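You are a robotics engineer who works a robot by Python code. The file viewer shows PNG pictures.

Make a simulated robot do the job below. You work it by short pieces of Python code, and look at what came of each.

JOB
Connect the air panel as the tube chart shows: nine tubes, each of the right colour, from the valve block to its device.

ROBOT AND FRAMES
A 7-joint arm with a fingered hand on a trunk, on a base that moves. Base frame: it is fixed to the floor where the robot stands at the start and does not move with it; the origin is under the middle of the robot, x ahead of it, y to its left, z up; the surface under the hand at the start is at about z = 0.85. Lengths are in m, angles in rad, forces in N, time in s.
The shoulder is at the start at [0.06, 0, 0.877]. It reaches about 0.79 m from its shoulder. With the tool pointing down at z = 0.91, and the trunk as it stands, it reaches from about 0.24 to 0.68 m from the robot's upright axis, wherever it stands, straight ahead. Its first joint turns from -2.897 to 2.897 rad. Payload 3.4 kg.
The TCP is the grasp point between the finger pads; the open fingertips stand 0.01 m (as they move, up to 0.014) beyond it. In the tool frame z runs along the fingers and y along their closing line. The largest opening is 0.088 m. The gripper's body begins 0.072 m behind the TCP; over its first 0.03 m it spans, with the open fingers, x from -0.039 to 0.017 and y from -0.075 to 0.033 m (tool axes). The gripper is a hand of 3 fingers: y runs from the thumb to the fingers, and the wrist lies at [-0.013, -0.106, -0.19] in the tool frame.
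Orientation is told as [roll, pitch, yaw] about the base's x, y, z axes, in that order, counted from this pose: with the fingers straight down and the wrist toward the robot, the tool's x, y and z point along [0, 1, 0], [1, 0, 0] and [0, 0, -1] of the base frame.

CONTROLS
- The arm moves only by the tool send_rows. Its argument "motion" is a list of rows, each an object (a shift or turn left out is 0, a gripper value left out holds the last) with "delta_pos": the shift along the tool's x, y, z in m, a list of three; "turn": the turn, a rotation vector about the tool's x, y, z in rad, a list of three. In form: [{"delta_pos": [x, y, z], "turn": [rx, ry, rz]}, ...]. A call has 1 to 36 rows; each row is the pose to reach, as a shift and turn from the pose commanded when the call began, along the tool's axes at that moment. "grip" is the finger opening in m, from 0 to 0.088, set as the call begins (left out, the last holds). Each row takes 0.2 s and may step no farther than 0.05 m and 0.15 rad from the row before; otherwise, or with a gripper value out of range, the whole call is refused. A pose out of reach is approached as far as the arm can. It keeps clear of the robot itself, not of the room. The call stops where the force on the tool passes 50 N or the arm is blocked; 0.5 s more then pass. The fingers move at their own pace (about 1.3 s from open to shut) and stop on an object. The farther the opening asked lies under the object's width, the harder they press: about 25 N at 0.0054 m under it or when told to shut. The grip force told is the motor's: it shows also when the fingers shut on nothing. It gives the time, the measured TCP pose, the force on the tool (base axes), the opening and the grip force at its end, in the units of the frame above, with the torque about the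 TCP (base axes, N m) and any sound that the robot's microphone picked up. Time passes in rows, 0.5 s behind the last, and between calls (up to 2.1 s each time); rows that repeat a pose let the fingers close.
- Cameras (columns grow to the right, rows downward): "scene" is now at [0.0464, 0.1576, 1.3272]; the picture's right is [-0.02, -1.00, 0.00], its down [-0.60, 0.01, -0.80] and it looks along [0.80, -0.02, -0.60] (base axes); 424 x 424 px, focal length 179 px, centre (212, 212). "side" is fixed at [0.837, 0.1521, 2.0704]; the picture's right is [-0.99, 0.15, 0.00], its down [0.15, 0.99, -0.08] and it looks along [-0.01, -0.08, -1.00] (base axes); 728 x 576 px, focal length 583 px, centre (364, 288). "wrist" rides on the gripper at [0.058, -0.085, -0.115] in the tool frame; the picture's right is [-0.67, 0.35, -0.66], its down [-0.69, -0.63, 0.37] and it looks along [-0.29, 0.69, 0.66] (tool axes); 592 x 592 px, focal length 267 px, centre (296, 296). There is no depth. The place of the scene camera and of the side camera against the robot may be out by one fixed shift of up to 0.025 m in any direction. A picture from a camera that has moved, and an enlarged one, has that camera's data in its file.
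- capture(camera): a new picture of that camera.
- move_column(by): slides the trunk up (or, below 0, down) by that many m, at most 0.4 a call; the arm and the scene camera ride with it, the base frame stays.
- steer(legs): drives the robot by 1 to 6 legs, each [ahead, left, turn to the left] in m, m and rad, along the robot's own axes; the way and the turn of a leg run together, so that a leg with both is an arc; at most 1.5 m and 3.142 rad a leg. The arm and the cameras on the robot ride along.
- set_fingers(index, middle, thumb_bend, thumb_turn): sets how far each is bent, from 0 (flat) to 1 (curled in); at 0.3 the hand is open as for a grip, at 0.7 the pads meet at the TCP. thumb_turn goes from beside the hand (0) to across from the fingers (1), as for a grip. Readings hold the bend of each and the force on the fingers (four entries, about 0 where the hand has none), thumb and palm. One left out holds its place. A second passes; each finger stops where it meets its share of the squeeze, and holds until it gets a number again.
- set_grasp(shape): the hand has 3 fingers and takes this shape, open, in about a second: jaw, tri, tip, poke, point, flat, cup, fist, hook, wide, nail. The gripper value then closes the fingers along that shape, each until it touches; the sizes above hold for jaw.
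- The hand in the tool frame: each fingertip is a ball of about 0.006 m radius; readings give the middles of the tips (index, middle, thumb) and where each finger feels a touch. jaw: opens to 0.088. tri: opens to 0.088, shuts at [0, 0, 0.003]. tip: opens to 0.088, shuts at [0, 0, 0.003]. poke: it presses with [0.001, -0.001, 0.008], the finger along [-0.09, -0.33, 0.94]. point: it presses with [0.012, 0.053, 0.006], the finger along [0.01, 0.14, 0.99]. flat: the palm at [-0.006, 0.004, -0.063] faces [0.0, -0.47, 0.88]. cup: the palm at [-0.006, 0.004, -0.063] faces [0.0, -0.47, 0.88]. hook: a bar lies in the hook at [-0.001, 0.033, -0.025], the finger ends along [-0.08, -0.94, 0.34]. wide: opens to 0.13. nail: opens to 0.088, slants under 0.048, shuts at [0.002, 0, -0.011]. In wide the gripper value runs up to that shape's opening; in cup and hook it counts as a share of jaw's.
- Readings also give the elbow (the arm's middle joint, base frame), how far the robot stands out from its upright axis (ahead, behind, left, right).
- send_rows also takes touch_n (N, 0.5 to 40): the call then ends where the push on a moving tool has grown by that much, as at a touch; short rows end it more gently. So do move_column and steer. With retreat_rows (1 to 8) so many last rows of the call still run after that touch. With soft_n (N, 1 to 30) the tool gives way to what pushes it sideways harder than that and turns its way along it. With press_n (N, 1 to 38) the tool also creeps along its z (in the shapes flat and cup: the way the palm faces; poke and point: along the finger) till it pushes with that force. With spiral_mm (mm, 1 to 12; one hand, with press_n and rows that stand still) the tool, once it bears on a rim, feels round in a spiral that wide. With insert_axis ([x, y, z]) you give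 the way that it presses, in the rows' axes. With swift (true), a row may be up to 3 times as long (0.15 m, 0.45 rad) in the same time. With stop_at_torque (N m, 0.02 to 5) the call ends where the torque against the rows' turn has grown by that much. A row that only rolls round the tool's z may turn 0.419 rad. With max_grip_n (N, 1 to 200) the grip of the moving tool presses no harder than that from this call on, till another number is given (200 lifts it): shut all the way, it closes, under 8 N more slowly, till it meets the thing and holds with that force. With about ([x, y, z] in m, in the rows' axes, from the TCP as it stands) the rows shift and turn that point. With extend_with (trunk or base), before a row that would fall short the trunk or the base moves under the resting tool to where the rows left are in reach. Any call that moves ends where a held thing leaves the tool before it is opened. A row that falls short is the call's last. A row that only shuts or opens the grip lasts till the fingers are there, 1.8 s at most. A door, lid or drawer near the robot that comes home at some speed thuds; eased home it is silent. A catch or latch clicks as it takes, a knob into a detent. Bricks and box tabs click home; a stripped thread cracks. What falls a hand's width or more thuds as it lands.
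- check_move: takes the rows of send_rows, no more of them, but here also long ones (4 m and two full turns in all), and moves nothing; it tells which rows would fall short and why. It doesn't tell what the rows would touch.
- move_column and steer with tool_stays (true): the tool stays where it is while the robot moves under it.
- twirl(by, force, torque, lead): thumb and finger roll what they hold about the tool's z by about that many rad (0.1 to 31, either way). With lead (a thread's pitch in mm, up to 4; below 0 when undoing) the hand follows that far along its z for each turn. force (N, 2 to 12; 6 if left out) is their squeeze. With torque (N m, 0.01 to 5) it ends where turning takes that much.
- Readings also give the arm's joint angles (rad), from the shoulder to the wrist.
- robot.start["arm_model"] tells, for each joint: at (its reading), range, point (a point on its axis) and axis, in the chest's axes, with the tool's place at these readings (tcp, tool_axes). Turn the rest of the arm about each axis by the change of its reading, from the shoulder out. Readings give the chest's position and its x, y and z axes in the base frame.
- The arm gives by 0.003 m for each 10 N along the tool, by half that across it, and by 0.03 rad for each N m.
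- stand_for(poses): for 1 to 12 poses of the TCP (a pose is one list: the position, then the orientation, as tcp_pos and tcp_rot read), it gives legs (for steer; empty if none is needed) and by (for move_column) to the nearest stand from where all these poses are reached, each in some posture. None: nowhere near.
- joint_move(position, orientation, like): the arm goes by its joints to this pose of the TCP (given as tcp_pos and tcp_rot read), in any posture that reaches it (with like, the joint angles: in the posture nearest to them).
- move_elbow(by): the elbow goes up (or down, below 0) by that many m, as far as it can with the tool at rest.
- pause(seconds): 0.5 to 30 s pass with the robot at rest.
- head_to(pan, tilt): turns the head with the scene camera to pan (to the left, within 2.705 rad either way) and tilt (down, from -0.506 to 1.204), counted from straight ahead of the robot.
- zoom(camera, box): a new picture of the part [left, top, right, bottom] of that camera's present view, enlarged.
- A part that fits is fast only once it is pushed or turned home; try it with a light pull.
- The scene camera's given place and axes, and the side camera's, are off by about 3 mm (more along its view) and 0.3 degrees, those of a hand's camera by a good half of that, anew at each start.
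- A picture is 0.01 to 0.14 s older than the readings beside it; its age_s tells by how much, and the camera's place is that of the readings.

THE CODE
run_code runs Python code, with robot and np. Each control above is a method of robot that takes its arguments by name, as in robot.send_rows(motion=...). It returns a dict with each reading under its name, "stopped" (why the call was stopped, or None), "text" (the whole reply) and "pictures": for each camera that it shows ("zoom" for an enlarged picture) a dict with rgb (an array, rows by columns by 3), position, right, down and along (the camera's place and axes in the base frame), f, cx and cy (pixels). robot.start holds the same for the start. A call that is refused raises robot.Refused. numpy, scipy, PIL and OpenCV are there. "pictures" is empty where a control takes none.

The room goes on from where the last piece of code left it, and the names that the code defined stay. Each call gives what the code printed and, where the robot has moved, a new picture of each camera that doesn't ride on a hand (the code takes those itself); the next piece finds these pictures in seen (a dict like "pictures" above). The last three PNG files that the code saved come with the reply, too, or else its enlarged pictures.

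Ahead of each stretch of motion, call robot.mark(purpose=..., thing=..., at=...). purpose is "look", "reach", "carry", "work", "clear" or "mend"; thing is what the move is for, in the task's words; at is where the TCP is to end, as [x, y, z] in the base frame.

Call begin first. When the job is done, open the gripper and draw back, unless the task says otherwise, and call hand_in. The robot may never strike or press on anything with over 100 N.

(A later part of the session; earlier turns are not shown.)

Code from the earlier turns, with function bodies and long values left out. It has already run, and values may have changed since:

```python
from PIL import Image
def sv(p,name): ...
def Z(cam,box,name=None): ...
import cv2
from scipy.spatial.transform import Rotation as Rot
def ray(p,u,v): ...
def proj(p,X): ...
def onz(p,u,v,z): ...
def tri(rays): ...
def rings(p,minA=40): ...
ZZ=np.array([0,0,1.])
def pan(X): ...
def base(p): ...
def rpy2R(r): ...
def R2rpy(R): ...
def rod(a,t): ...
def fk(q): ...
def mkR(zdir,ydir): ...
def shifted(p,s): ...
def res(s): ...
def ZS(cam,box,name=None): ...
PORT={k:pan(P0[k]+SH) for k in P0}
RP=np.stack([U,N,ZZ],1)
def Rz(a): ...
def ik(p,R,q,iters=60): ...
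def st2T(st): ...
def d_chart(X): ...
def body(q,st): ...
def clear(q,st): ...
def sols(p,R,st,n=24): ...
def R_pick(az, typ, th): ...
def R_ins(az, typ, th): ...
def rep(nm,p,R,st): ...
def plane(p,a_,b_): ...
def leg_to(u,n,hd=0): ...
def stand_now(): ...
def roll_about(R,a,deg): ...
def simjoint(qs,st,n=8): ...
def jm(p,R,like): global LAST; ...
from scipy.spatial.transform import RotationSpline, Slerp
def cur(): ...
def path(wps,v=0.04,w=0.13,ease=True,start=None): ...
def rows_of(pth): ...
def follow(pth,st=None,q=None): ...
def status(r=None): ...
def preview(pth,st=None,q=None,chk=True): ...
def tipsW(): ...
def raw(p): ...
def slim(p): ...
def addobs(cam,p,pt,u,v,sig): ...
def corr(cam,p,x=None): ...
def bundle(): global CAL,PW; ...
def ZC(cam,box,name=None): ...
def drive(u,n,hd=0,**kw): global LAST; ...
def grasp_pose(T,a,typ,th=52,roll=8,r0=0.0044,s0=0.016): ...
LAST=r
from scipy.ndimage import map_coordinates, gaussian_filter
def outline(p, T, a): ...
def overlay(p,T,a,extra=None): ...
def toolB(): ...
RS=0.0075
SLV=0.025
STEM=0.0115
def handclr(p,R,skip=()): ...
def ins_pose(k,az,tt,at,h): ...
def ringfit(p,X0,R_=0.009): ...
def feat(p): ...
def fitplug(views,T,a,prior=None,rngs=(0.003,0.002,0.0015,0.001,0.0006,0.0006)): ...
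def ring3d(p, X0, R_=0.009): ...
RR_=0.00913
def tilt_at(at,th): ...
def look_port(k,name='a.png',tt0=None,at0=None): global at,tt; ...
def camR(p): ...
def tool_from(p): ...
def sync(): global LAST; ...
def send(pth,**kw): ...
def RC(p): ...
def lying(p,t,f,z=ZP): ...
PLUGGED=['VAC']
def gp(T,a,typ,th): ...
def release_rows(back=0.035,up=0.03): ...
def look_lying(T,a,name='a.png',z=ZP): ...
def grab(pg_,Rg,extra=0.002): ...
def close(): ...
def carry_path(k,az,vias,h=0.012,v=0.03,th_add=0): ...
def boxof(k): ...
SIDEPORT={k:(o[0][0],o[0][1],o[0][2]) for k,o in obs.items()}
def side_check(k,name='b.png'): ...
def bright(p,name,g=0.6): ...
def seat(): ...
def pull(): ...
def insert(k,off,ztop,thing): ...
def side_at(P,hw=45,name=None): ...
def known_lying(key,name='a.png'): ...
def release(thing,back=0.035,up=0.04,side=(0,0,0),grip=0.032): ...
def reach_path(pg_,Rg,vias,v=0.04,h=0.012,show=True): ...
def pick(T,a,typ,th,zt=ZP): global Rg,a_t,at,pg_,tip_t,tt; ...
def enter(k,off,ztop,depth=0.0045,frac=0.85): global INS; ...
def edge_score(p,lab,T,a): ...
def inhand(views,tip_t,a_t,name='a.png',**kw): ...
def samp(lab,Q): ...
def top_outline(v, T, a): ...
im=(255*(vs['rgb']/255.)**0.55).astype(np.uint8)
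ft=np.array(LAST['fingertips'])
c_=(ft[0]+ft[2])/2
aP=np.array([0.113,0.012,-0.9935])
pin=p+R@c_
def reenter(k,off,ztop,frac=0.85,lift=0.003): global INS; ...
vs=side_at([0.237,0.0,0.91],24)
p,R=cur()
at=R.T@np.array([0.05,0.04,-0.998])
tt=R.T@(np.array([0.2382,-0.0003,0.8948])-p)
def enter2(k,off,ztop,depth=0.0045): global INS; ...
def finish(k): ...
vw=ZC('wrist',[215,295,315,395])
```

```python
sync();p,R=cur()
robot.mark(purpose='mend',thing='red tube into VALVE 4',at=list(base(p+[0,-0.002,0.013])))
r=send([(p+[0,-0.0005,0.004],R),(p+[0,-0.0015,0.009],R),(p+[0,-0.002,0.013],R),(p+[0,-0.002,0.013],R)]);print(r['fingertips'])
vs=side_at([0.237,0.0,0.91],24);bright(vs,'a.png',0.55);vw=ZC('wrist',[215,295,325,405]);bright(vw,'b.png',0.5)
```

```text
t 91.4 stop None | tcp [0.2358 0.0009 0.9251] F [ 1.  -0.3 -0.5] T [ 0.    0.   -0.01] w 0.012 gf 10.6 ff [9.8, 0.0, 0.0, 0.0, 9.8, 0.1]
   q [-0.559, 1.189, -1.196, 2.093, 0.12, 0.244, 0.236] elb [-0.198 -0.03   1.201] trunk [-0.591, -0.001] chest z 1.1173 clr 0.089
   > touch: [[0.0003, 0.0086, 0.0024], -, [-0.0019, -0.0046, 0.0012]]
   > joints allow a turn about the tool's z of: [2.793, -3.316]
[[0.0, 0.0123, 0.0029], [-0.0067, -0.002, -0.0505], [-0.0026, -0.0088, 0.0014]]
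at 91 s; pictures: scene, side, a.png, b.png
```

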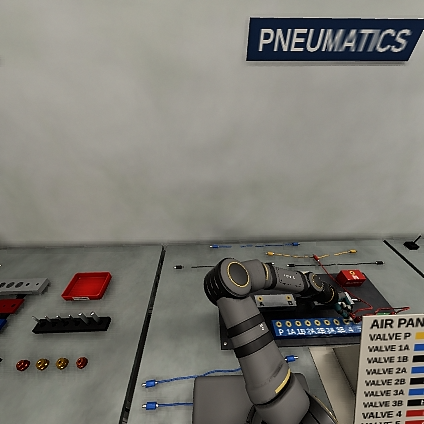

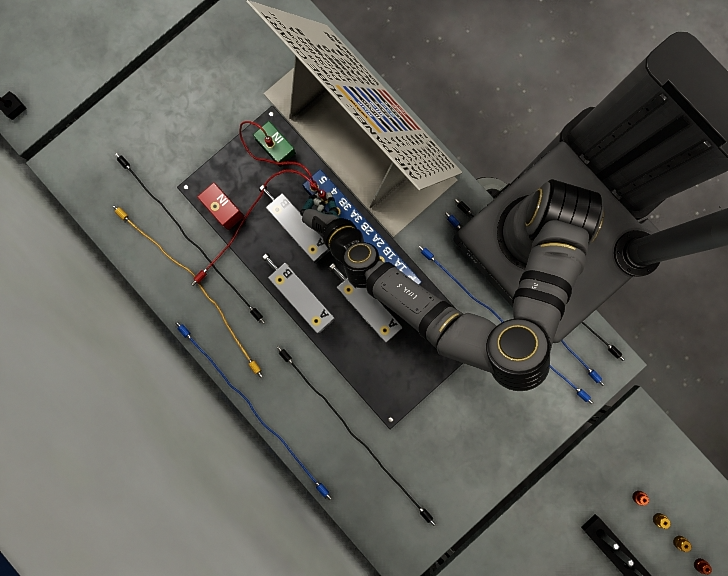

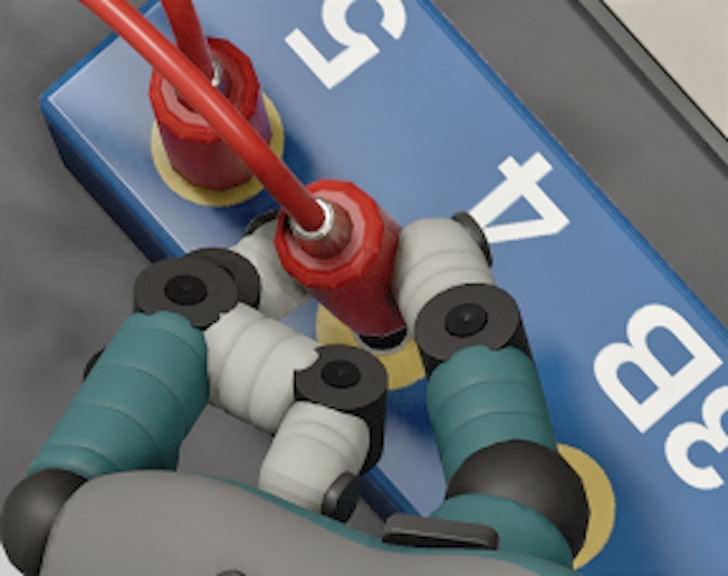

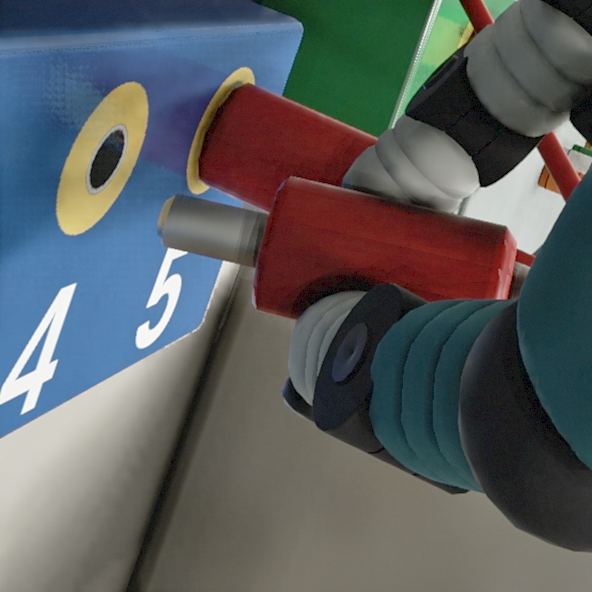

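```python
SLV=0.026;STEM=0.011;RST=0.0029;RS=0.0074
def edges(lab,P,Nn,d_):
    G=samp(lab,P+d_*Nn)-samp(lab,P-d_*Nn);gm=G.mean(1,keepdims=True);return np.sqrt(1.5*gm[:,0]**2+6*((G-gm)**2).sum(1))
WW=np.r_[np.ones(14)*0.7,np.ones(6),np.ones(14)*0.7,np.ones(6),np.ones(5)*0.6,np.ones(12)*1.5]
def wscore(p,lab,T,a,d_=None):
    P,Nn=outline(p,T,a);sc=p['f']/np.linalg.norm(T-p['position'])
    return (np.minimum(edges(lab,P,Nn,d_ or max(1.5,0.00025*sc)),16)*WW).sum()/WW.sum()
def wrist_search(v,lab,T,a,dpos=0.005,dang=16):
    # search in the picture's plane at the present depth
    C=np.array(v['position']);M=T-a*0.022;vd=(M-C)/np.linalg.norm(M-C);sc=v['f']/np.linalg.norm(M-C)
    for dp,ns,da,na,d_ in ((dpos,17,dang,13,0.0004),(0.0008,9,3,9,0.00022)):
        best=(-1,);g=np.linspace(-dp,dp,ns);G=np.array([(x,y) for x in g for y in g])*sc
        for an in np.radians(np.linspace(-da,da,na)):
            a_=Rot.from_rotvec(vd*an).apply(a);P,Nn=outline(v,M+a_*0.022,a_)
            Q=(P[None]+G[:,None]).reshape(-1,2);e=edges(lab,Q,np.tile(Nn,(len(G),1)),d_*sc).reshape(len(G),-1)
            s=(np.minimum(e,16)*WW).sum(1)/WW.sum();j=s.argmax()
            if s[j]>best[0]: best=(s[j],a_,G[j])
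        o,dd=ray(v,*(proj(v,M)+best[2]));M=o+dd*np.linalg.norm(M-C);a=best[1]
    return M+a*0.022,a,best[0]
def side_pts(v,T,a):
    P1,P0_,Nn,k=top_outline(v,T,a);return P1,P0_,Nn,k
def measure(k,name='a.png',use_side=True,clicks=None):
    global tt,at
    w=sync();p,R=toolB();c=proj(corr('wrist',w),[p+R@(tt-at*0.038),base(PORT[k])])
    m=c.mean(0);h=int(max(50,np.abs(c[0]-c[1]).max()/2+22));v=ZC('wrist',[int(m[0])-h,int(m[1])-h,int(m[0])+h,int(m[1])+h]);lab=feat(v)
    try: X=ring3d(v,base(PORT[k]),RR_)
    except Exception as e: print('no ring',e);X=base(PORT[k])
    if np.linalg.norm(X-base(PORT[k]))>0.006: print('ring far off',pan(X));X=base(PORT[k])
    ft=np.array(LAST['fingertips']);c_=(ft[0]+ft[2])/2;dy=ft[0]-ft[2];dy/=np.linalg.norm(dy);C=np.array(v['position'])
    def slide(Pt,yfun):  # along the wrist ray, to the pinch's middle plane
        dd=Pt-C;n_=R@dy;return C+dd*((p+R@c_+0.0005*n_-C)@n_)/(dd@n_)
    T,a=p+R@tt,R@at
    for it in range(2):
        T,a,s=wrist_search(v,lab,T,a,*( (0.005,16) if it==0 else (0.0012,3)))
        B_,U_=slide(T,0),slide(T-a*0.037,0);a=(B_-U_)/np.linalg.norm(B_-U_);T=(B_+U_)/2+a*0.0185
    T0_,a0=T.copy(),a.copy();print('wrist only: score %.1f'%s,'ring-tip',RP.T@(X-T),'axis',RP.T@a)
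    vs=side_at(pan(T-a*0.02),24);q,u_,v_=SIDEPORT[k];vs=shifted(vs,X-onz(corr('side',q),u_,v_,X[2]));ls=feat(vs)
    if use_side:
        # depth of the sleeve's two ends along their wrist rays, from the top view
        Bq=T-a*STEM;Uq=T-a*(STEM+SLV);db=(Bq-C)/np.linalg.norm(Bq-C);du=(Uq-C)/np.linalg.norm(Uq-C)
        if clicks: 
            U_=tri([(C,du),ray(vs,*clicks[0])])[0];B_=tri([(C,db),ray(vs,*clicks[1])])[0];lat=(0,0)
        else:
            P1,P0_,Nn,kk=side_pts(vs,T,a);g=np.arange(-30,30.1,1.5);G=np.array([(x,y) for x in g for y in g]);kp=kk<0.35
            e=edges(ls,(P1[kp][None]+G[:,None]).reshape(-1,2),np.tile(Nn[kp],(len(G),1)),2.5).reshape(len(G),-1);sc=np.minimum(e,22).mean(1);j=sc.argmax()
            Cq=T-a*(STEM+SLV-0.001);uv=proj(vs,Cq)+G[j];Cn,er=tri([ray(v,*proj(v,Cq)),ray(vs,*uv)]);dU=(Cn-Cq)@du;U_=Uq+du*dU;lat=uv-proj(vs,U_+a*0.001)
            best=[]
            for dd in np.arange(-0.006,0.0061,0.00025):
                B_=Bq+db*(dU+dd);a_=(B_-U_)/np.linalg.norm(B_-U_);P1,P0_,Nn,kk=side_pts(vs,B_+a_*STEM,a_);kp=kk>0.1
                vis=np.linalg.norm(P0_.mean(0)-P1.mean(0))
                best.append((np.minimum(edges(ls,P0_[kp]+lat,Nn[kp],2.5),22).mean()*(1 if vis>6 else 0.6)*np.exp(-0.5*(dd/0.012)**2),dd))
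            sb,dd=max(best);B_=Bq+db*(dU+dd);print('side: top score %.1f depth %.4f lateral %.4f; bottom score %.1f dd %.4f'%(sc[j],dU,2*er[0],sb,dd))
        a=(B_-U_)/np.linalg.norm(B_-U_);T=(B_+U_)/2+a*(STEM+SLV/2)
    else: lat=(0,0)
    ph=np.linspace(0,2*np.pi,16,endpoint=False)
    i1=overlay(v,T,a,np.vstack([X+RR_*np.stack([np.cos(ph),np.sin(ph),0*ph],1),X]))
    i2=np.ascontiguousarray((255*(vs['rgb']/255.)**0.55).astype(np.uint8));P1,P0_,Nn,kk=side_pts(vs,T,a)
    for x in P1+lat: cv2.circle(i2,(int(x[0]),int(x[1])),1,(0,255,0),-1)
    for x in P0_[kk>0]+lat: cv2.circle(i2,(int(x[0]),int(x[1])),1,(0,255,255),-1)
    Image.fromarray(np.hstack([i1[:576],i2[:,184:544]])).save(name)
    tt,at=R.T@(T-p),R.T@a;off=RP.T@(X-T)
    print('joint: ring-tip',off,'axis',RP.T@a,'theta %.1f'%np.degrees(np.arctan2(at[0],at[2])),'ring',pan(X),'ft',ft[[0,2]].tolist())
    global MEAS;MEAS=dict(off=off,ztop=X[2],off0=RP.T@(X-T0_),tt0=R.T@(T0_-p),at0=R.T@a0,v=v,vs=vs)
    return off,X[2]
off,zt=measure('4')
```

```text
wrist only: score 12.5 ring-tip [ 0.0034  0.0023 -0.0108] axis [-0.147  -0.1317 -0.9803]
side: top score 20.2 depth 0.0023 lateral 0.0000; bottom score 15.0 dd -0.0010
joint: ring-tip [ 0.0025  0.0025 -0.0106] axis [-0.1841 -0.1213 -0.9754] theta 53.1 ring [0.2377 0.0011 0.8902] ft [[0.0, 0.0123, 0.0029], [-0.0026, -0.0088, 0.0014]]
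at 91 s; pictures: a.png
```

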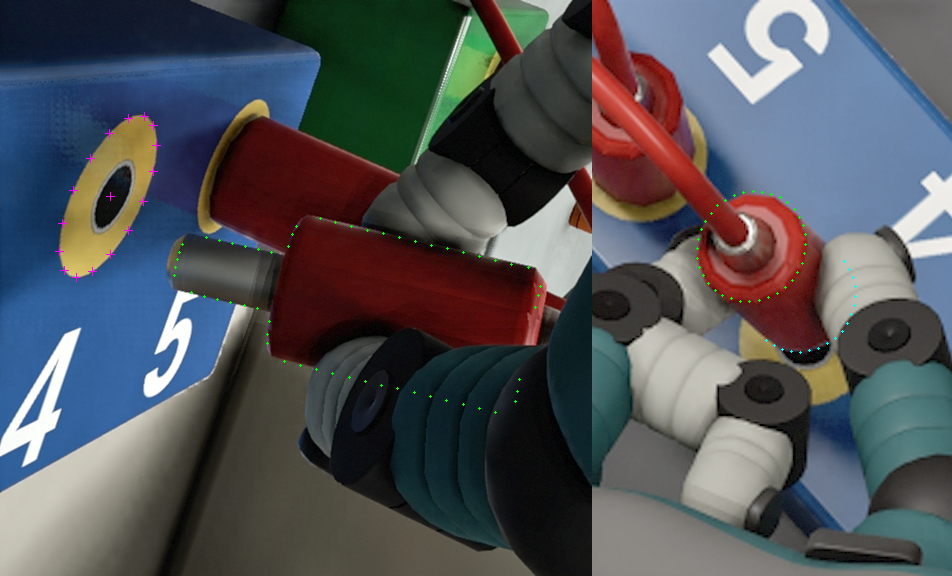

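```python
STEM=0.0115
def align(k,off,ztop,h=0.003,frac=1.0):
    p,R=cur();T=p+R@tt;a=R@at;ax=np.cross(a,-ZZ);ang_=np.arcsin(np.linalg.norm(ax));Rn=Rot.from_rotvec(ax/(np.linalg.norm(ax)+1e-9)*ang_*frac).as_matrix()@R
    X=np.array([T[0]+off[0],T[1]+off[1],ztop]);print('seat clearance',handclr(X+[0,0,-0.015]-Rn@tt,Rn,skip=boxof(k)))
    n=int(max(2,np.ceil(ang_/0.07),np.ceil(np.linalg.norm(X+[0,0,h]-T)/0.006)));sl=Slerp([0,1],Rot.from_matrix([R,Rn]));pth=[]
    for s in np.linspace(0,1,n+1)[1:]:
        Q=sl(s).as_matrix();pth.append((T+(X+[0,0,h]-T)*s-Q@tt,Q))
    return send(pth+[pth[-1]])
align('4',off,zt,0.0035)
off,zt=measure('4')
```

```text
seat clearance (-0.0022, 'tamp', 14)
t 93.5 stop None | tcp [0.2345 0.0023 0.9168] F [ 0.2 -0.4  0.5] T [ 0.01 -0.01 -0.01] w 0.0118 gf 10.8 ff [9.2, 0.0, 0.0, 0.0, 9.1, 0.0]
   q [-0.695, 1.449, -1.213, 2.149, 0.25, 0.162, 0.452] elb [-0.234 -0.032  1.136] trunk [-0.591, -0.001] chest z 1.1173 clr 0.081
   > touch: [[0.0002, 0.0098, 0.0032], -, [-0.005, -0.0037, 0.0006]]
   > joints allow a turn about the tool's z of: [2.967, -4.014]
wrist only: score 12.8 ring-tip [ 0.0044  0.0014 -0.0047] axis [-0.1468 -0.161  -0.976 ]
side: top score 20.2 depth 0.0020 lateral 0.0004; bottom score 11.7 dd -0.0055
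joint: ring-tip [ 0.0098 -0.0002 -0.0059] axis [-0.3392 -0.102  -0.9352] theta 62.4 ring [0.2357 0.0014 0.8925] ft [[0.0012, 0.0117, 0.0033], [-0.0072, -0.0085, 0.0011]]
at 94 s; pictures: scene, side, a.png
```

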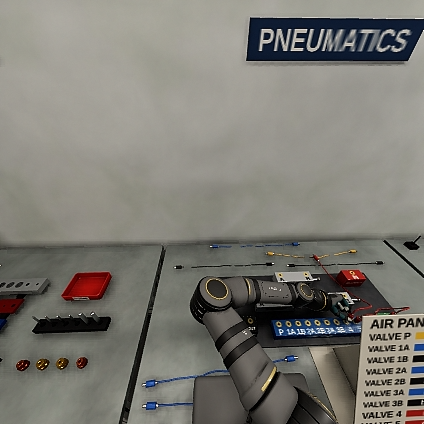

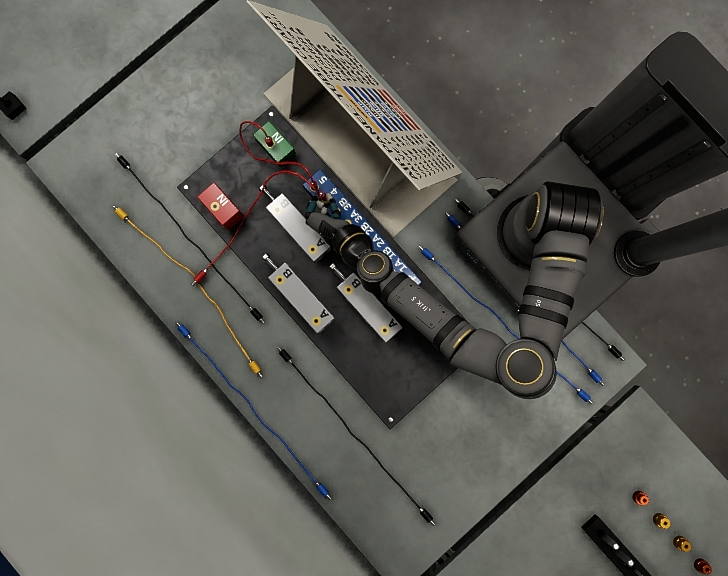

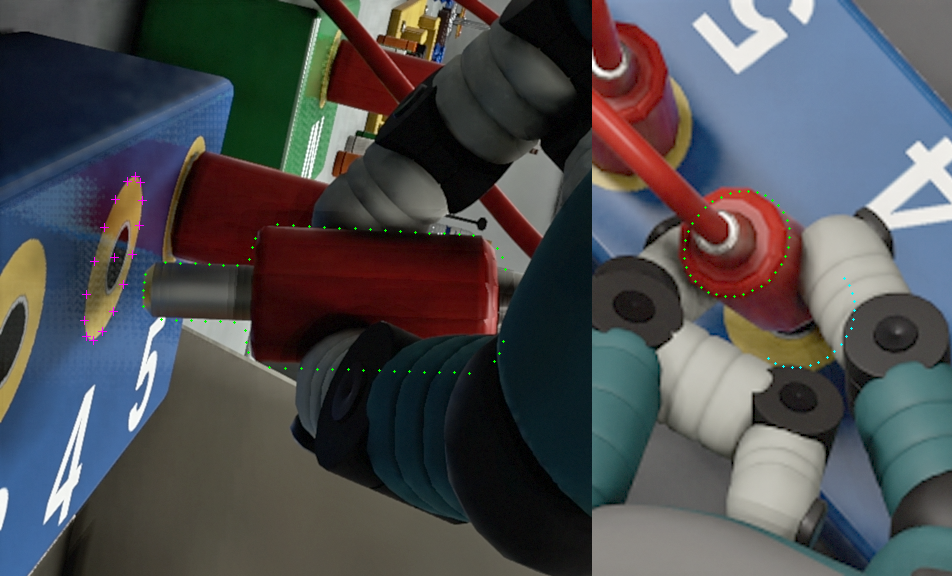

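```python
tt,at=MEAS['tt0'],MEAS['at0']
sync();p,R=cur();Rb=INS[2];print(np.degrees(Rot.from_matrix(Rb@R.T).as_rotvec()))
c_=np.array([0,0.001,0.0025]);pin=p+R@c_;sl=Slerp([0,1],Rot.from_matrix([R,Rb]))
pth=[(pin+np.array([0.001,0.0005,0.002])*s-sl(s).as_matrix()@c_,sl(s).as_matrix()) for s in (0.25,0.55,0.85,1,1)]
r=send(pth);print(r['fingertips'])
tt,at=np.array([0.0205,0,0.0175]),np.array([0.79,0,0.61])
off,zt=measure('4')
```

```text
[-6.9606 10.8502 -0.0335]
t 94.7 stop None | tcp [0.2358 0.0022 0.9204] F [-0.9  0.6 -0.7] T [0.   0.02 0.  ] w 0.0109 gf 11.1 ff [8.8, 0.0, 0.1, 0.1, 8.8, 0.0]
   q [-0.55, 1.203, -1.183, 2.082, 0.124, 0.241, 0.25] elb [-0.196 -0.028  1.198] trunk [-0.591, -0.001] chest z 1.1173 clr 0.090
   > touch: [[0.0011, 0.0104, 0.0026], -, [-0.0049, -0.0025, 0.001]]
   > joints allow a turn about the tool's z of: [2.793, -3.142]
[[0.001, 0.0134, 0.005], [-0.007, -0.0004, -0.0494], [-0.0055, -0.0065, -0.0001]]
wrist only: score 13.5 ring-tip [ 0.0038  0.0048 -0.0074] axis [-0.2741 -0.3479 -0.8966]
side: top score 20.3 depth 0.0023 lateral 0.0001; bottom score 8.2 dd 0.0015
joint: ring-tip [-0.0004  0.0059 -0.0066] axis [-0.2203 -0.3623 -0.9057] theta 43.3 ring [0.2363 0.0018 0.8923] ft [[0.001, 0.0134, 0.005], [-0.0055, -0.0065, -0.0001]]
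at 95 s; pictures: scene, side, a.png
```

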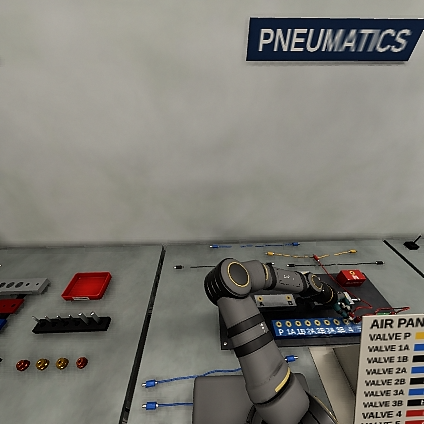

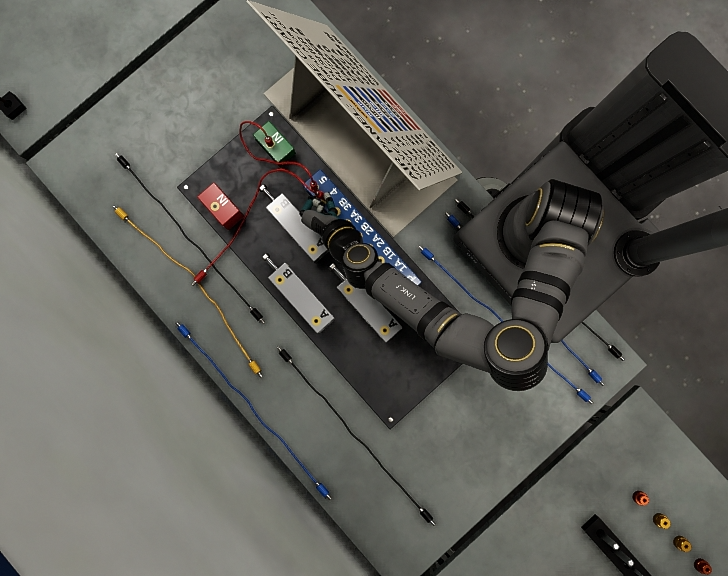

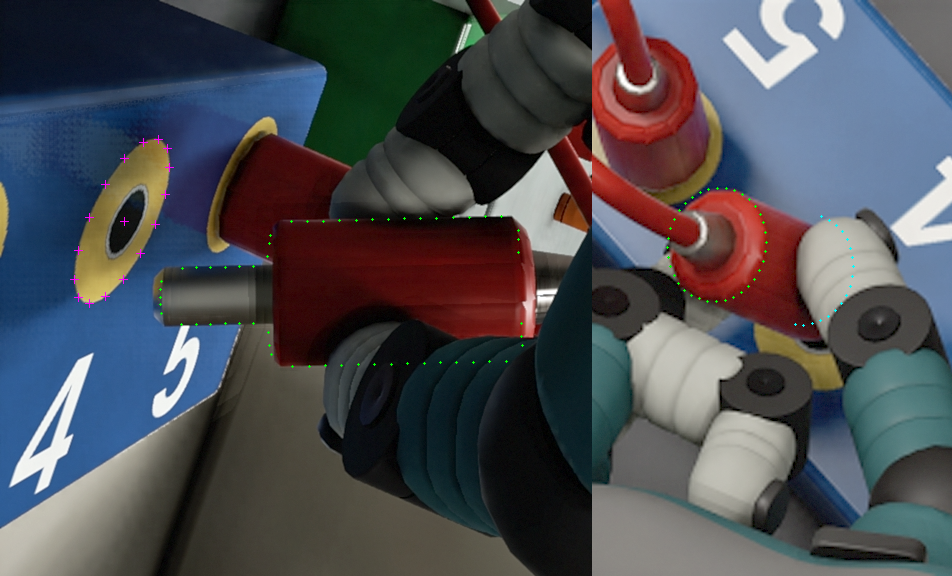

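```python
p,R=cur()
r=send([(p,R)]*4,grip=0.0,max_grip_n=4);print(r['fingertips'],r['bend'])
off,zt=measure('4')
```

```text
t 95.9 stop None | tcp [0.2358 0.0022 0.9204] F [-0.  -0.2 -0.5] T [-0.    0.01  0.  ] w 0.0129 gf 2.8 ff [2.3, 0.0, 0.0, 0.1, 2.3, 0.1]
   q [-0.55, 1.203, -1.183, 2.082, 0.124, 0.241, 0.25] elb [-0.196 -0.028  1.198] trunk [-0.591, -0.001] chest z 1.1173 clr 0.090
   > mean force: [-0.03, -0.06, -0.05]
   > touch: [[0.0002, 0.01, 0.0036], -, [-0.0012, -0.005, 0.0018]]
   > joints allow a turn about the tool's z of: [2.793, -3.142]
[[0.0003, 0.0128, 0.0038], [-0.0066, -0.0029, -0.0464], [-0.002, -0.0096, 0.0019]] [0.63, 0.98, 0.65, 1.0]
wrist only: score 12.7 ring-tip [ 0.0042 -0.0018 -0.0041] axis [-0.2167 -0.0311 -0.9757]
side: top score 20.3 depth 0.0011 lateral 0.0001; bottom score 12.6 dd 0.0048
joint: ring-tip [-0.0032  0.0003 -0.0028] axis [-0.0481 -0.0787 -0.9957] theta 49.9 ring [0.2359 0.0019 0.8923] ft [[0.0003, 0.0128, 0.0038], [-0.002, -0.0096, 0.0019]]
at 97 s; pictures: scene, side, a.png
```

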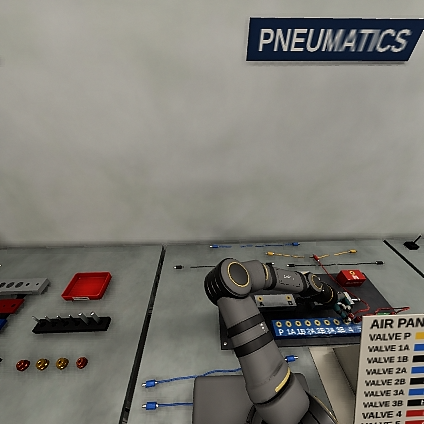

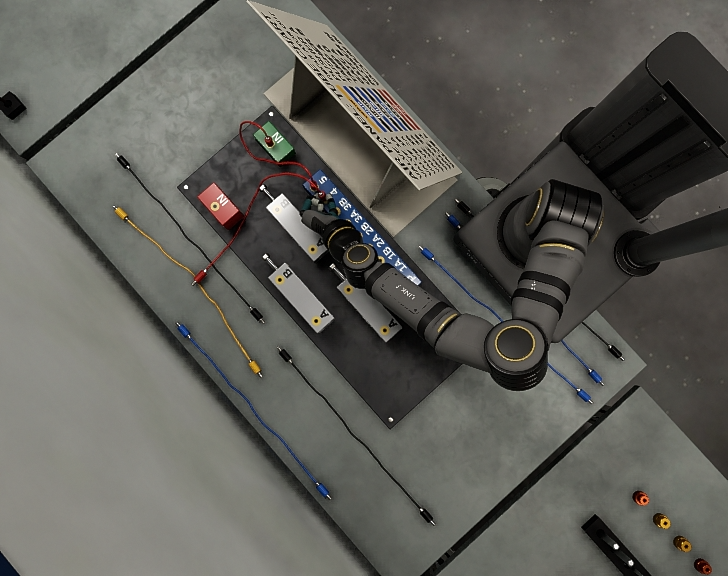

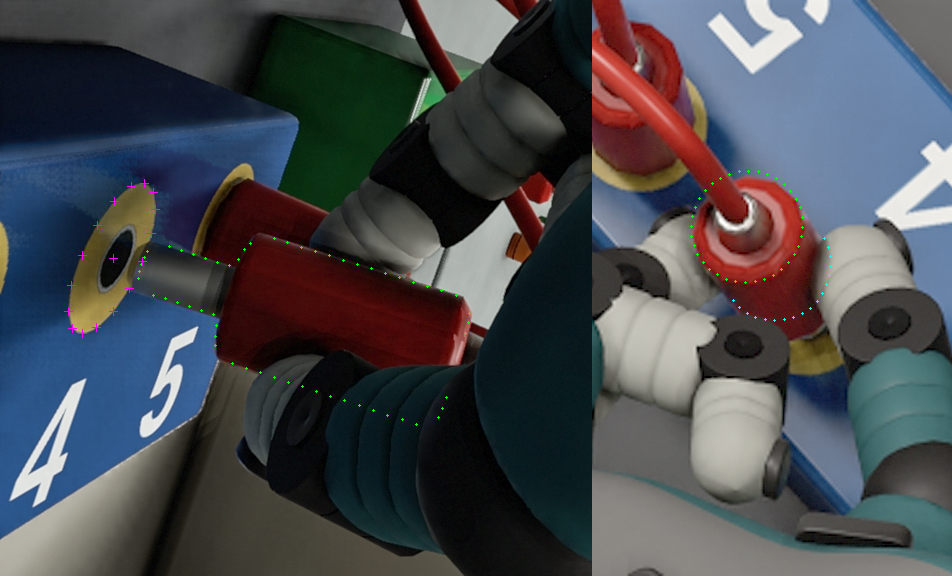

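```python
COL='red'
def like(p,col):
    im=gaussian_filter(p['rgb'].astype(float),(1.0,1.0,0));R_,G_,B_=im[...,0],im[...,1],im[...,2]
    if col=='red': m=((R_-G_)/(R_+G_+8)-0.18)/0.25
    elif col=='blue': m=((B_-R_)/(B_+R_+8)-0.3)/0.25
    elif col=='yellow': m=((R_-B_)/(R_+B_+8)-0.42)/0.2
    else: m=(34-im.max(2))/16
    return np.clip(m,0,1)[...,None].repeat(3,2)
def cedge(lab,lk,P,Nn,d_=2.5):
    i_=samp(lk,P-(d_+1)*Nn)[:,0];o_=samp(lk,P+(d_+1)*Nn)[:,0];i2=samp(lk,P-(d_+6)*Nn)[:,0]
    return np.minimum(edges(lab,P,Nn,d_),22)/22*(0.15+0.85*i2)*0.6+(i_-o_)*0.7
def measure(k,name='a.png',use_side=True,clicks=None):
    global tt,at,MEAS
    w=sync();p,R=toolB();c=proj(corr('wrist',w),[p+R@(tt-at*0.038),base(PORT[k])])
    m=c.mean(0);h=int(max(50,np.abs(c[0]-c[1]).max()/2+22));v=ZC('wrist',[int(m[0])-h,int(m[1])-h,int(m[0])+h,int(m[1])+h]);lab=feat(v)
    try: X=ring3d(v,base(PORT[k]),RR_)
    except Exception as e: print('no ring',e);X=base(PORT[k])
    if np.linalg.norm(X-base(PORT[k]))>0.006: print('ring far off',pan(X));X=base(PORT[k])
    ft=np.array(LAST['fingertips']);c_=(ft[0]+ft[2])/2;dy=ft[0]-ft[2];dy/=np.linalg.norm(dy);C=np.array(v['position'])
    def slide(Pt):
        dd=Pt-C;n_=R@dy;return C+dd*((p+R@c_+0.0011*n_-C)@n_)/(dd@n_)
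    T,a=p+R@tt,R@at
    for it in range(2):
        T,a,s=wrist_search(v,lab,T,a,*( (0.005,16) if it==0 else (0.0012,3)))
        B_,U_=slide(T),slide(T-a*0.037);a=(B_-U_)/np.linalg.norm(B_-U_);T=(B_+U_)/2+a*0.0185
    T0_,a0=T.copy(),a.copy();print('wrist only: score %.1f'%s,'ring-tip',RP.T@(X-T),'axis',RP.T@a)
    vs=side_at(pan(T-a*0.02),24);q,u_,v_=SIDEPORT[k];vs=shifted(vs,X-onz(corr('side',q),u_,v_,X[2]));ls=feat(vs);lk=like(vs,COL);lat=np.zeros(2)
    if use_side:
        Bq=T-a*STEM;Uq=T-a*(STEM+SLV);db=(Bq-C)/np.linalg.norm(Bq-C);du=(Uq-C)/np.linalg.norm(Uq-C)
        if clicks: 
            U_=tri([(C,du),ray(vs,*clicks[0])])[0];B_=tri([(C,db),ray(vs,*clicks[1])])[0] if clicks[1] else Bq+db*((U_-Uq)@du)
        else:
            P1,P0_,Nn,kk=side_pts(vs,T,a);g=np.arange(-24,24.1,1.0);G=np.array([(x,y) for x in g for y in g]);kp=kk<0.2
            e=cedge(ls,lk,(P1[kp][None]+G[:,None]).reshape(-1,2),np.tile(Nn[kp],(len(G),1))).reshape(len(G),-1);sc=e.mean(1);j=sc.argmax()
            Cq=T-a*(STEM+SLV-0.001);uv=proj(vs,Cq)+G[j];Cn,er=tri([ray(v,*proj(v,Cq)),ray(vs,*uv)]);dU=(Cn-Cq)@du;U_=Uq+du*dU;lat=uv-proj(vs,U_+a*0.001)
            best=[]
            for dd in np.arange(-0.006,0.0061,0.0002):
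                B_=Bq+db*(dU+dd);a_=(B_-U_)/np.linalg.norm(B_-U_);P1,P0_,Nn,kk=side_pts(vs,B_+a_*STEM,a_);kp=kk>0.1
                best.append((cedge(ls,lk,P0_[kp]+lat,Nn[kp]).mean()-0.5*(dd/0.012)**2,dd))
            sb,dd=max(best);B_=Bq+db*(dU+dd);print('side: top score %.2f depth %.4f lateral %.4f; bottom score %.2f dd %.4f'%(sc[j],dU,2*er[0],sb,dd))
        a=(B_-U_)/np.linalg.norm(B_-U_);T=(B_+U_)/2+a*(STEM+SLV/2)
    ph=np.linspace(0,2*np.pi,16,endpoint=False)
    i1=overlay(v,T,a,np.vstack([X+RR_*np.stack([np.cos(ph),np.sin(ph),0*ph],1),X]))
    i2=np.ascontiguousarray((255*(vs['rgb']/255.)**0.55).astype(np.uint8));P1,P0_,Nn,kk=side_pts(vs,T,a)
    i2=cv2.resize(i2[144:432,234:494],None,fx=2,fy=2,interpolation=cv2.INTER_CUBIC)
    for x in (P1+lat-[234,144])*2: cv2.circle(i2,(int(x[0]),int(x[1])),1,(0,255,0),-1)
    for x in (P0_[kk>0]+lat-[234,144])*2: cv2.circle(i2,(int(x[0]),int(x[1])),1,(0,255,255),-1)
    Image.fromarray(np.hstack([i2,i1[:576]])).save(name)
    tt,at=R.T@(T-p),R.T@a;off=RP.T@(X-T)
    print('joint: ring-tip',off,'axis',RP.T@a,'theta %.1f'%np.degrees(np.arctan2(at[0],at[2])),'ring',pan(X),'ft',ft[[0,2]].tolist())
    MEAS=dict(off=off,ztop=X[2],off0=RP.T@(X-T0_),tt0=R.T@(T0_-p),at0=R.T@a0,v=v,vs=vs)
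    return off,X[2]
tt,at=MEAS['tt0'],MEAS['at0']
off,zt=measure('4')
```

```text
wrist only: score 13.1 ring-tip [ 0.0035 -0.0014 -0.0035] axis [-0.212  -0.0369 -0.9766]
side: top score 1.16 depth 0.0004 lateral 0.0001; bottom score 0.36 dd 0.0010
joint: ring-tip [ 0.0017 -0.0009 -0.0031] axis [-0.176  -0.0473 -0.9832] theta 56.1 ring [0.2362 0.0018 0.8922] ft [[0.0003, 0.0128, 0.0038], [-0.002, -0.0096, 0.0019]]
at 97 s; pictures: a.png
```

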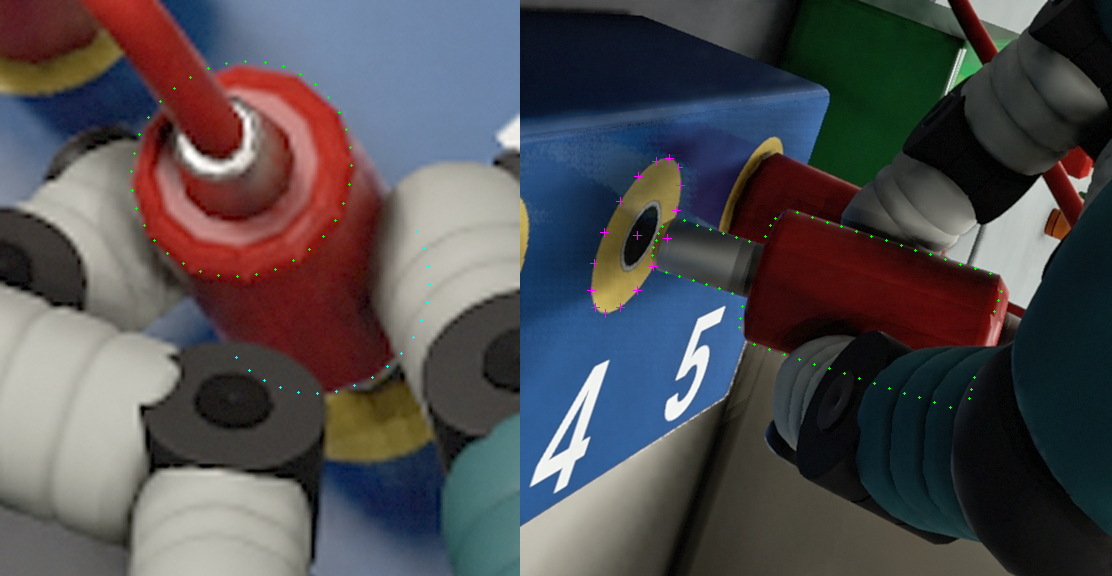

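```python
def dip(k,off,ztop,depth=0.002,touch=2.5):
    global INS
    p,R=cur();T=p+R@tt;a=R@at;X=np.array([T[0]+off[0],T[1]+off[1],ztop]);INS=(k,X,R);h0=T[2]-ztop
    hs=[h0,h0-0.0002]+[h for h in (0.009,0.006,0.004,0.0025,0.0012) if h<h0-0.001]+[0.0,-0.001]+list(np.arange(-0.002,-depth-1e-4,-0.001))
    r=send([(X+a*(h/a[2])-R@tt,R) for h in hs],touch_n=touch)
    p,R=cur();print('depth %.4f'%(ztop-(p+R@tt)[2]),r['fingertips']);return r
robot.mark(purpose='work',thing='red tube into VALVE 4',at=list(base(cur()[0]+[-0.003,-0.002,-0.015])))
dip('4',off,zt,0.003)
vw=ZC('wrist',[222,300,302,380]);bright(vw,'a.png',0.5)
```

```text
t 98.5 stop None | tcp [0.2376 0.0015 0.9145] F [1.  0.2 2.1] T [-0.02 -0.01 -0.02] w 0.0132 gf 3.4 ff [2.5, 0.1, 0.1, 0.1, 2.1, 0.1]
   q [-0.541, 1.218, -1.171, 2.08, 0.129, 0.23, 0.257] elb [-0.192 -0.02   1.194] trunk [-0.591, -0.001] chest z 1.1174 clr 0.087
   > touch: [[-0.0002, 0.0101, 0.0029], -, [-0.0013, -0.0046, 0.0023]]
   > joints allow a turn about the tool's z of: [2.793, -3.316]
depth 0.0017 [[0.0003, 0.0128, 0.0038], [-0.0062, -0.0026, -0.0444], [-0.002, -0.0096, 0.0019]]
at 98 s; pictures: scene, side, a.png
```

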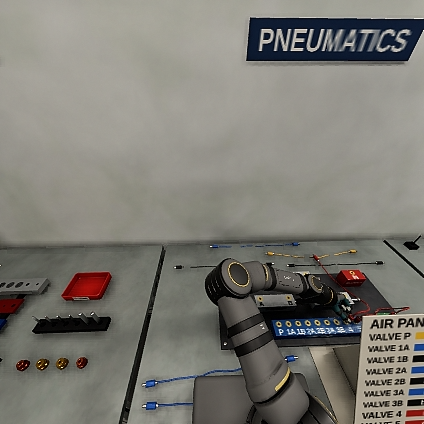

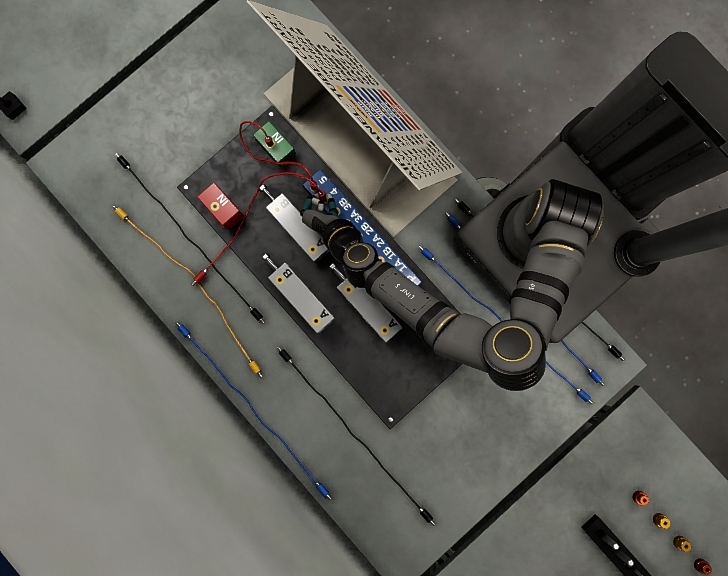

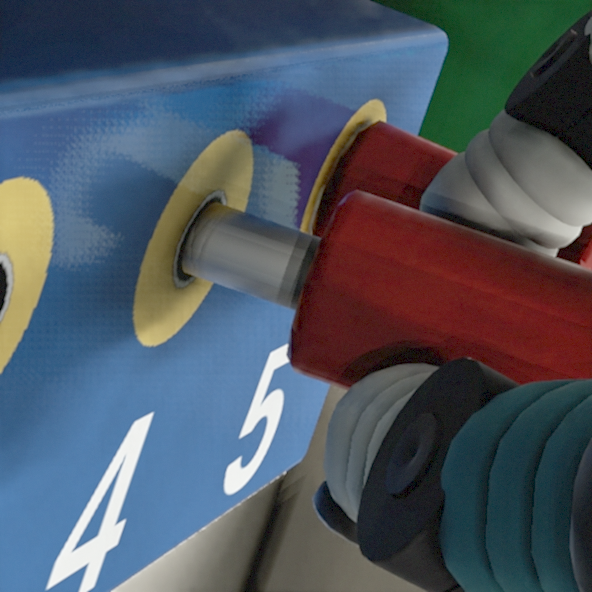

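```python
def upright(k,down=0.0015):
    p,R=cur();a=R@at;dl=np.array([a[0],a[1],0])*0.0235
    r=send([(p+dl*s+[0,0,-down*s],R) for s in (0.33,0.66,1,1)],touch_n=4);print(r['fingertips']);return r
upright('4')
vw=ZC('wrist',[222,300,302,380]);bright(vw,'a.png',0.5);vs=side_at([0.237,0.0,0.91],24);bright(vs,'b.png',0.55)
```

```text
t 99.8 stop None | tcp [0.232  0.0001 0.9129] F [1.6 1.  2.7] T [0.01 0.01 0.01] w 0.0132 gf 4.1 ff [3.5, 0.0, 0.1, 0.0, 1.8, 0.0]
   q [-0.557, 1.222, -1.169, 2.091, 0.134, 0.23, 0.265] elb [-0.199 -0.021  1.195] trunk [-0.591, -0.001] chest z 1.1174 clr 0.086
   > touch: [[0.0011, 0.011, 0.0033], -, [-0.0018, -0.0037, 0.0011]]
   > joints allow a turn about the tool's z of: [2.793, -3.491]
[[-0.0004, 0.0145, 0.0044], [-0.0062, -0.0026, -0.0444], [-0.0023, -0.0098, 0.0011]]
at 100 s; pictures: scene, side, a.png, b.png
```

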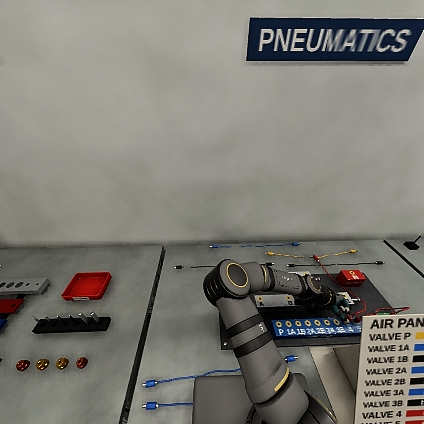

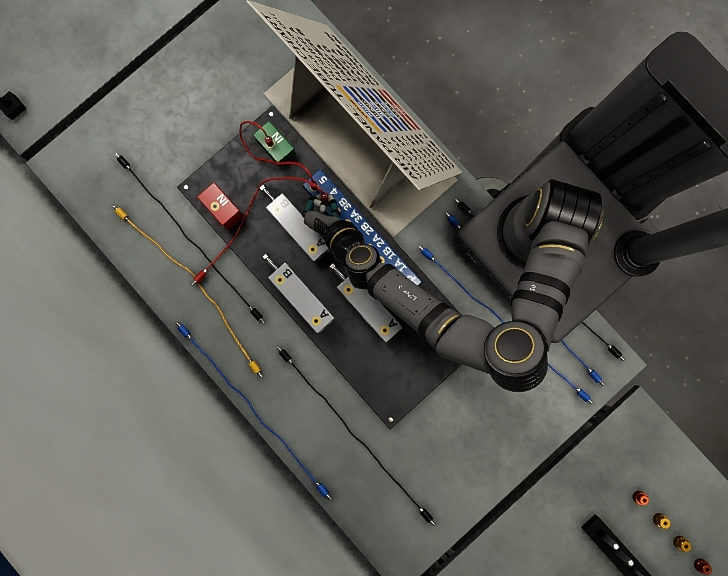

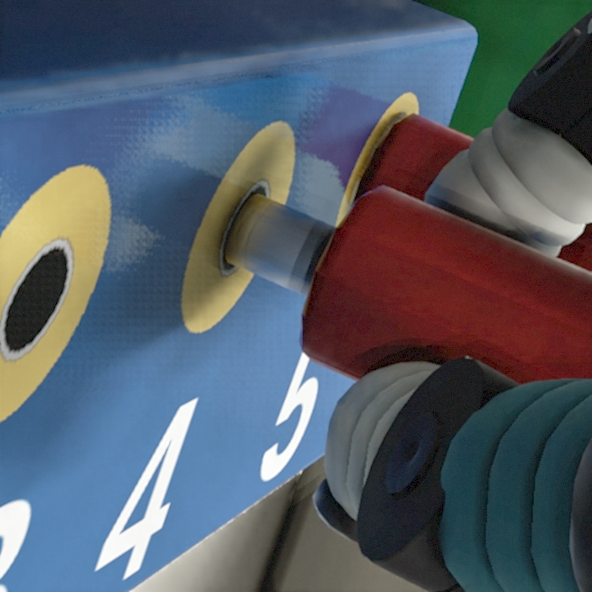

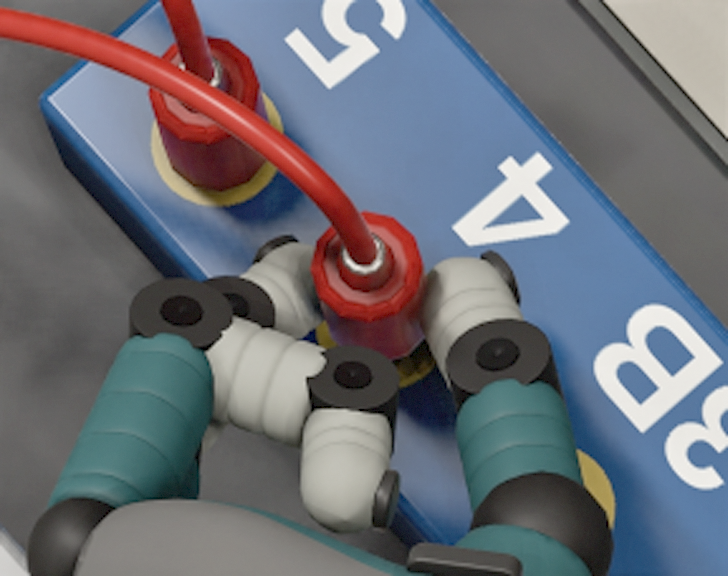

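```python
def seat(rem=0.0078,dxy=(0,0)):
    p,R=cur();D=rem+0.0085;dl=np.array([*dxy,0])
    r=send([(p+dl,R)]*2+[(p+dl+[0,0,-h],R) for h in np.linspace(0,D,9)[1:]],touch_n=19,grip=0.0,max_grip_n=25)
    print('sank %.4f'%(p[2]-cur()[0][2]),r['fingertips']);return 'snap' in r['text'] or 'click' in r['text']
def pull():
    p,R=cur();F=(RP.T@np.array(LAST['contact_force']))[2];D=max(0.004,0.0005*(F+6))
    r=send([(p+[0,0,h*D],R) for h in (0.35,0.7,1,1,1)])
    return (RP.T@np.array(r['contact_force']))[2]
def finish(k,**kw):
    if seat(**kw):
        if pull()<-2.5: PLUGGED.append(k);print('SEATED',k)
    bright(ZC('wrist',[215,295,315,395]),'a.png',0.5)
finish('4',dxy=(0.001,0.0005))
```

```text
t 102.8 stop stopped in row 10: the force on the tool changed by as much as was asked; the commanded pose now lies on the row's line, as far along as the tool got | tcp [0.2356 0.0059 0.9024] F [3.3 4.7 5.3] T [ 0.04 -0.06  0.  ] w 0.0078 gf 25.0 ff [24.9, 0.0, 0.0, 0.0, 23.0, 0.1]
   q [-0.541, 1.26, -1.152, 2.063, 0.147, 0.216, 0.286] elb [-0.197 -0.023  1.18 ] trunk [-0.591, -0.001] chest z 1.1172 clr 0.089
   > touch: [[0.0011, 0.0108, 0.0042], -, [-0.0095, 0.0009, -0.0026]]
   > joints allow a turn about the tool's z of: [2.793, -3.142]
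   > stopped in row 10: the force on the tool changed by as much as was asked; the commanded pose now lies on the row's line, as far along as the tool got
sank 0.0107 [[0.0015, 0.0121, 0.0036], [-0.0069, -0.0018, -0.049], [-0.012, -0.0017, -0.0024]]
at 103 s; pictures: scene, side, a.png
```

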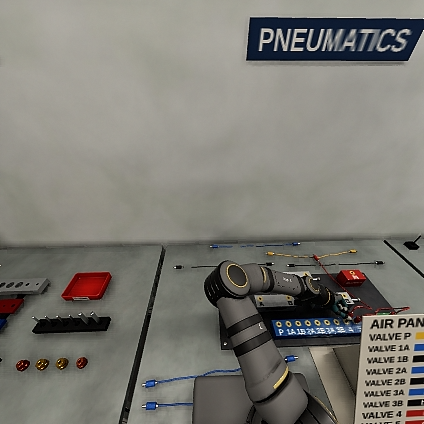

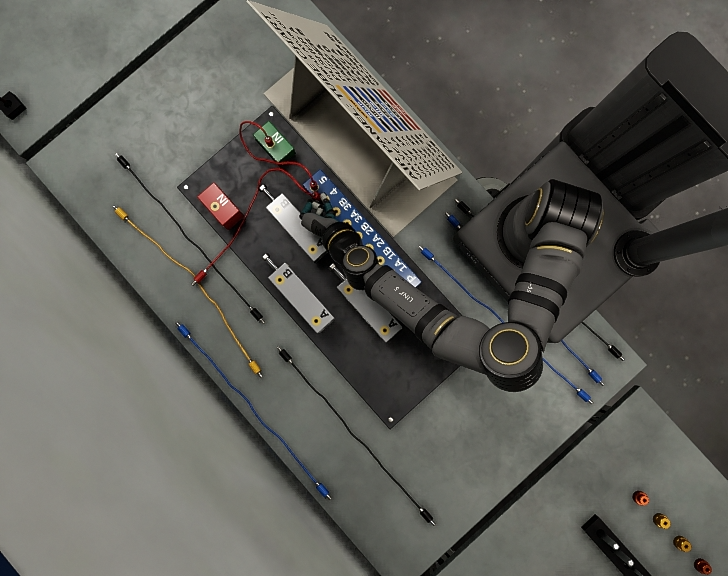

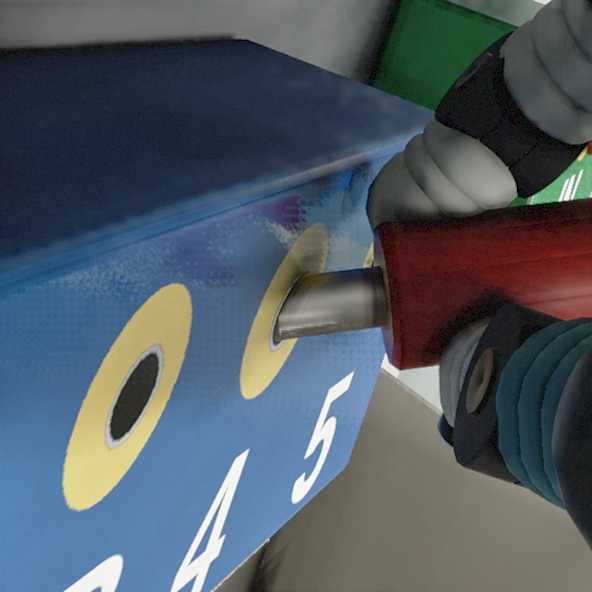

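```python
sync();p,R=cur()
robot.mark(purpose='mend',thing='red tube into VALVE 4',at=list(base([0.233,0.001,0.912])))
tg=np.array([0.2335,0.0015,0.9105])
r=send([(p+(tg-p)*s,R) for s in (0.1,0.35,0.65,1,1)],grip=0.0,max_grip_n=4);print(r['fingertips'],[pan(t) for t in tipsW()[[0,2]]],cur()[0])
vw=ZC('wrist',[222,300,312,390]);bright(vw,'a.png',0.5);vs=side_at([0.237,0.0,0.91],24);bright(vs,'b.png',0.55)
```

```text
t 104.3 stop None | tcp [ 0.2347 -0.0012  0.9093] F [ 1.4  0.9 -0.7] T [ 0.04 -0.01 -0.01] w 0.0106 gf 4.0 ff [4.8, 0.1, 0.0, 0.1, 2.6, 0.0]
   q [-0.56, 1.234, -1.164, 2.096, 0.138, 0.215, 0.274] elb [-0.201 -0.021  1.19 ] trunk [-0.591, -0.001] chest z 1.1173 clr 0.085
   > touch: [[0.0001, 0.0097, 0.0037], -, [-0.0035, -0.0056, 0.0022]]
   > joints allow a turn about the tool's z of: [2.793, -3.491]
[[-0.0001, 0.0122, 0.0028], [-0.0069, -0.0016, -0.048], [-0.0023, -0.0084, 0.002]] [array([0.2437, 0.0059, 0.9073]), array([ 0.2285, -0.0079,  0.9106])] [ 0.233  -0.0002  0.9096]
at 104 s; pictures: scene, side, a.png, b.png
```

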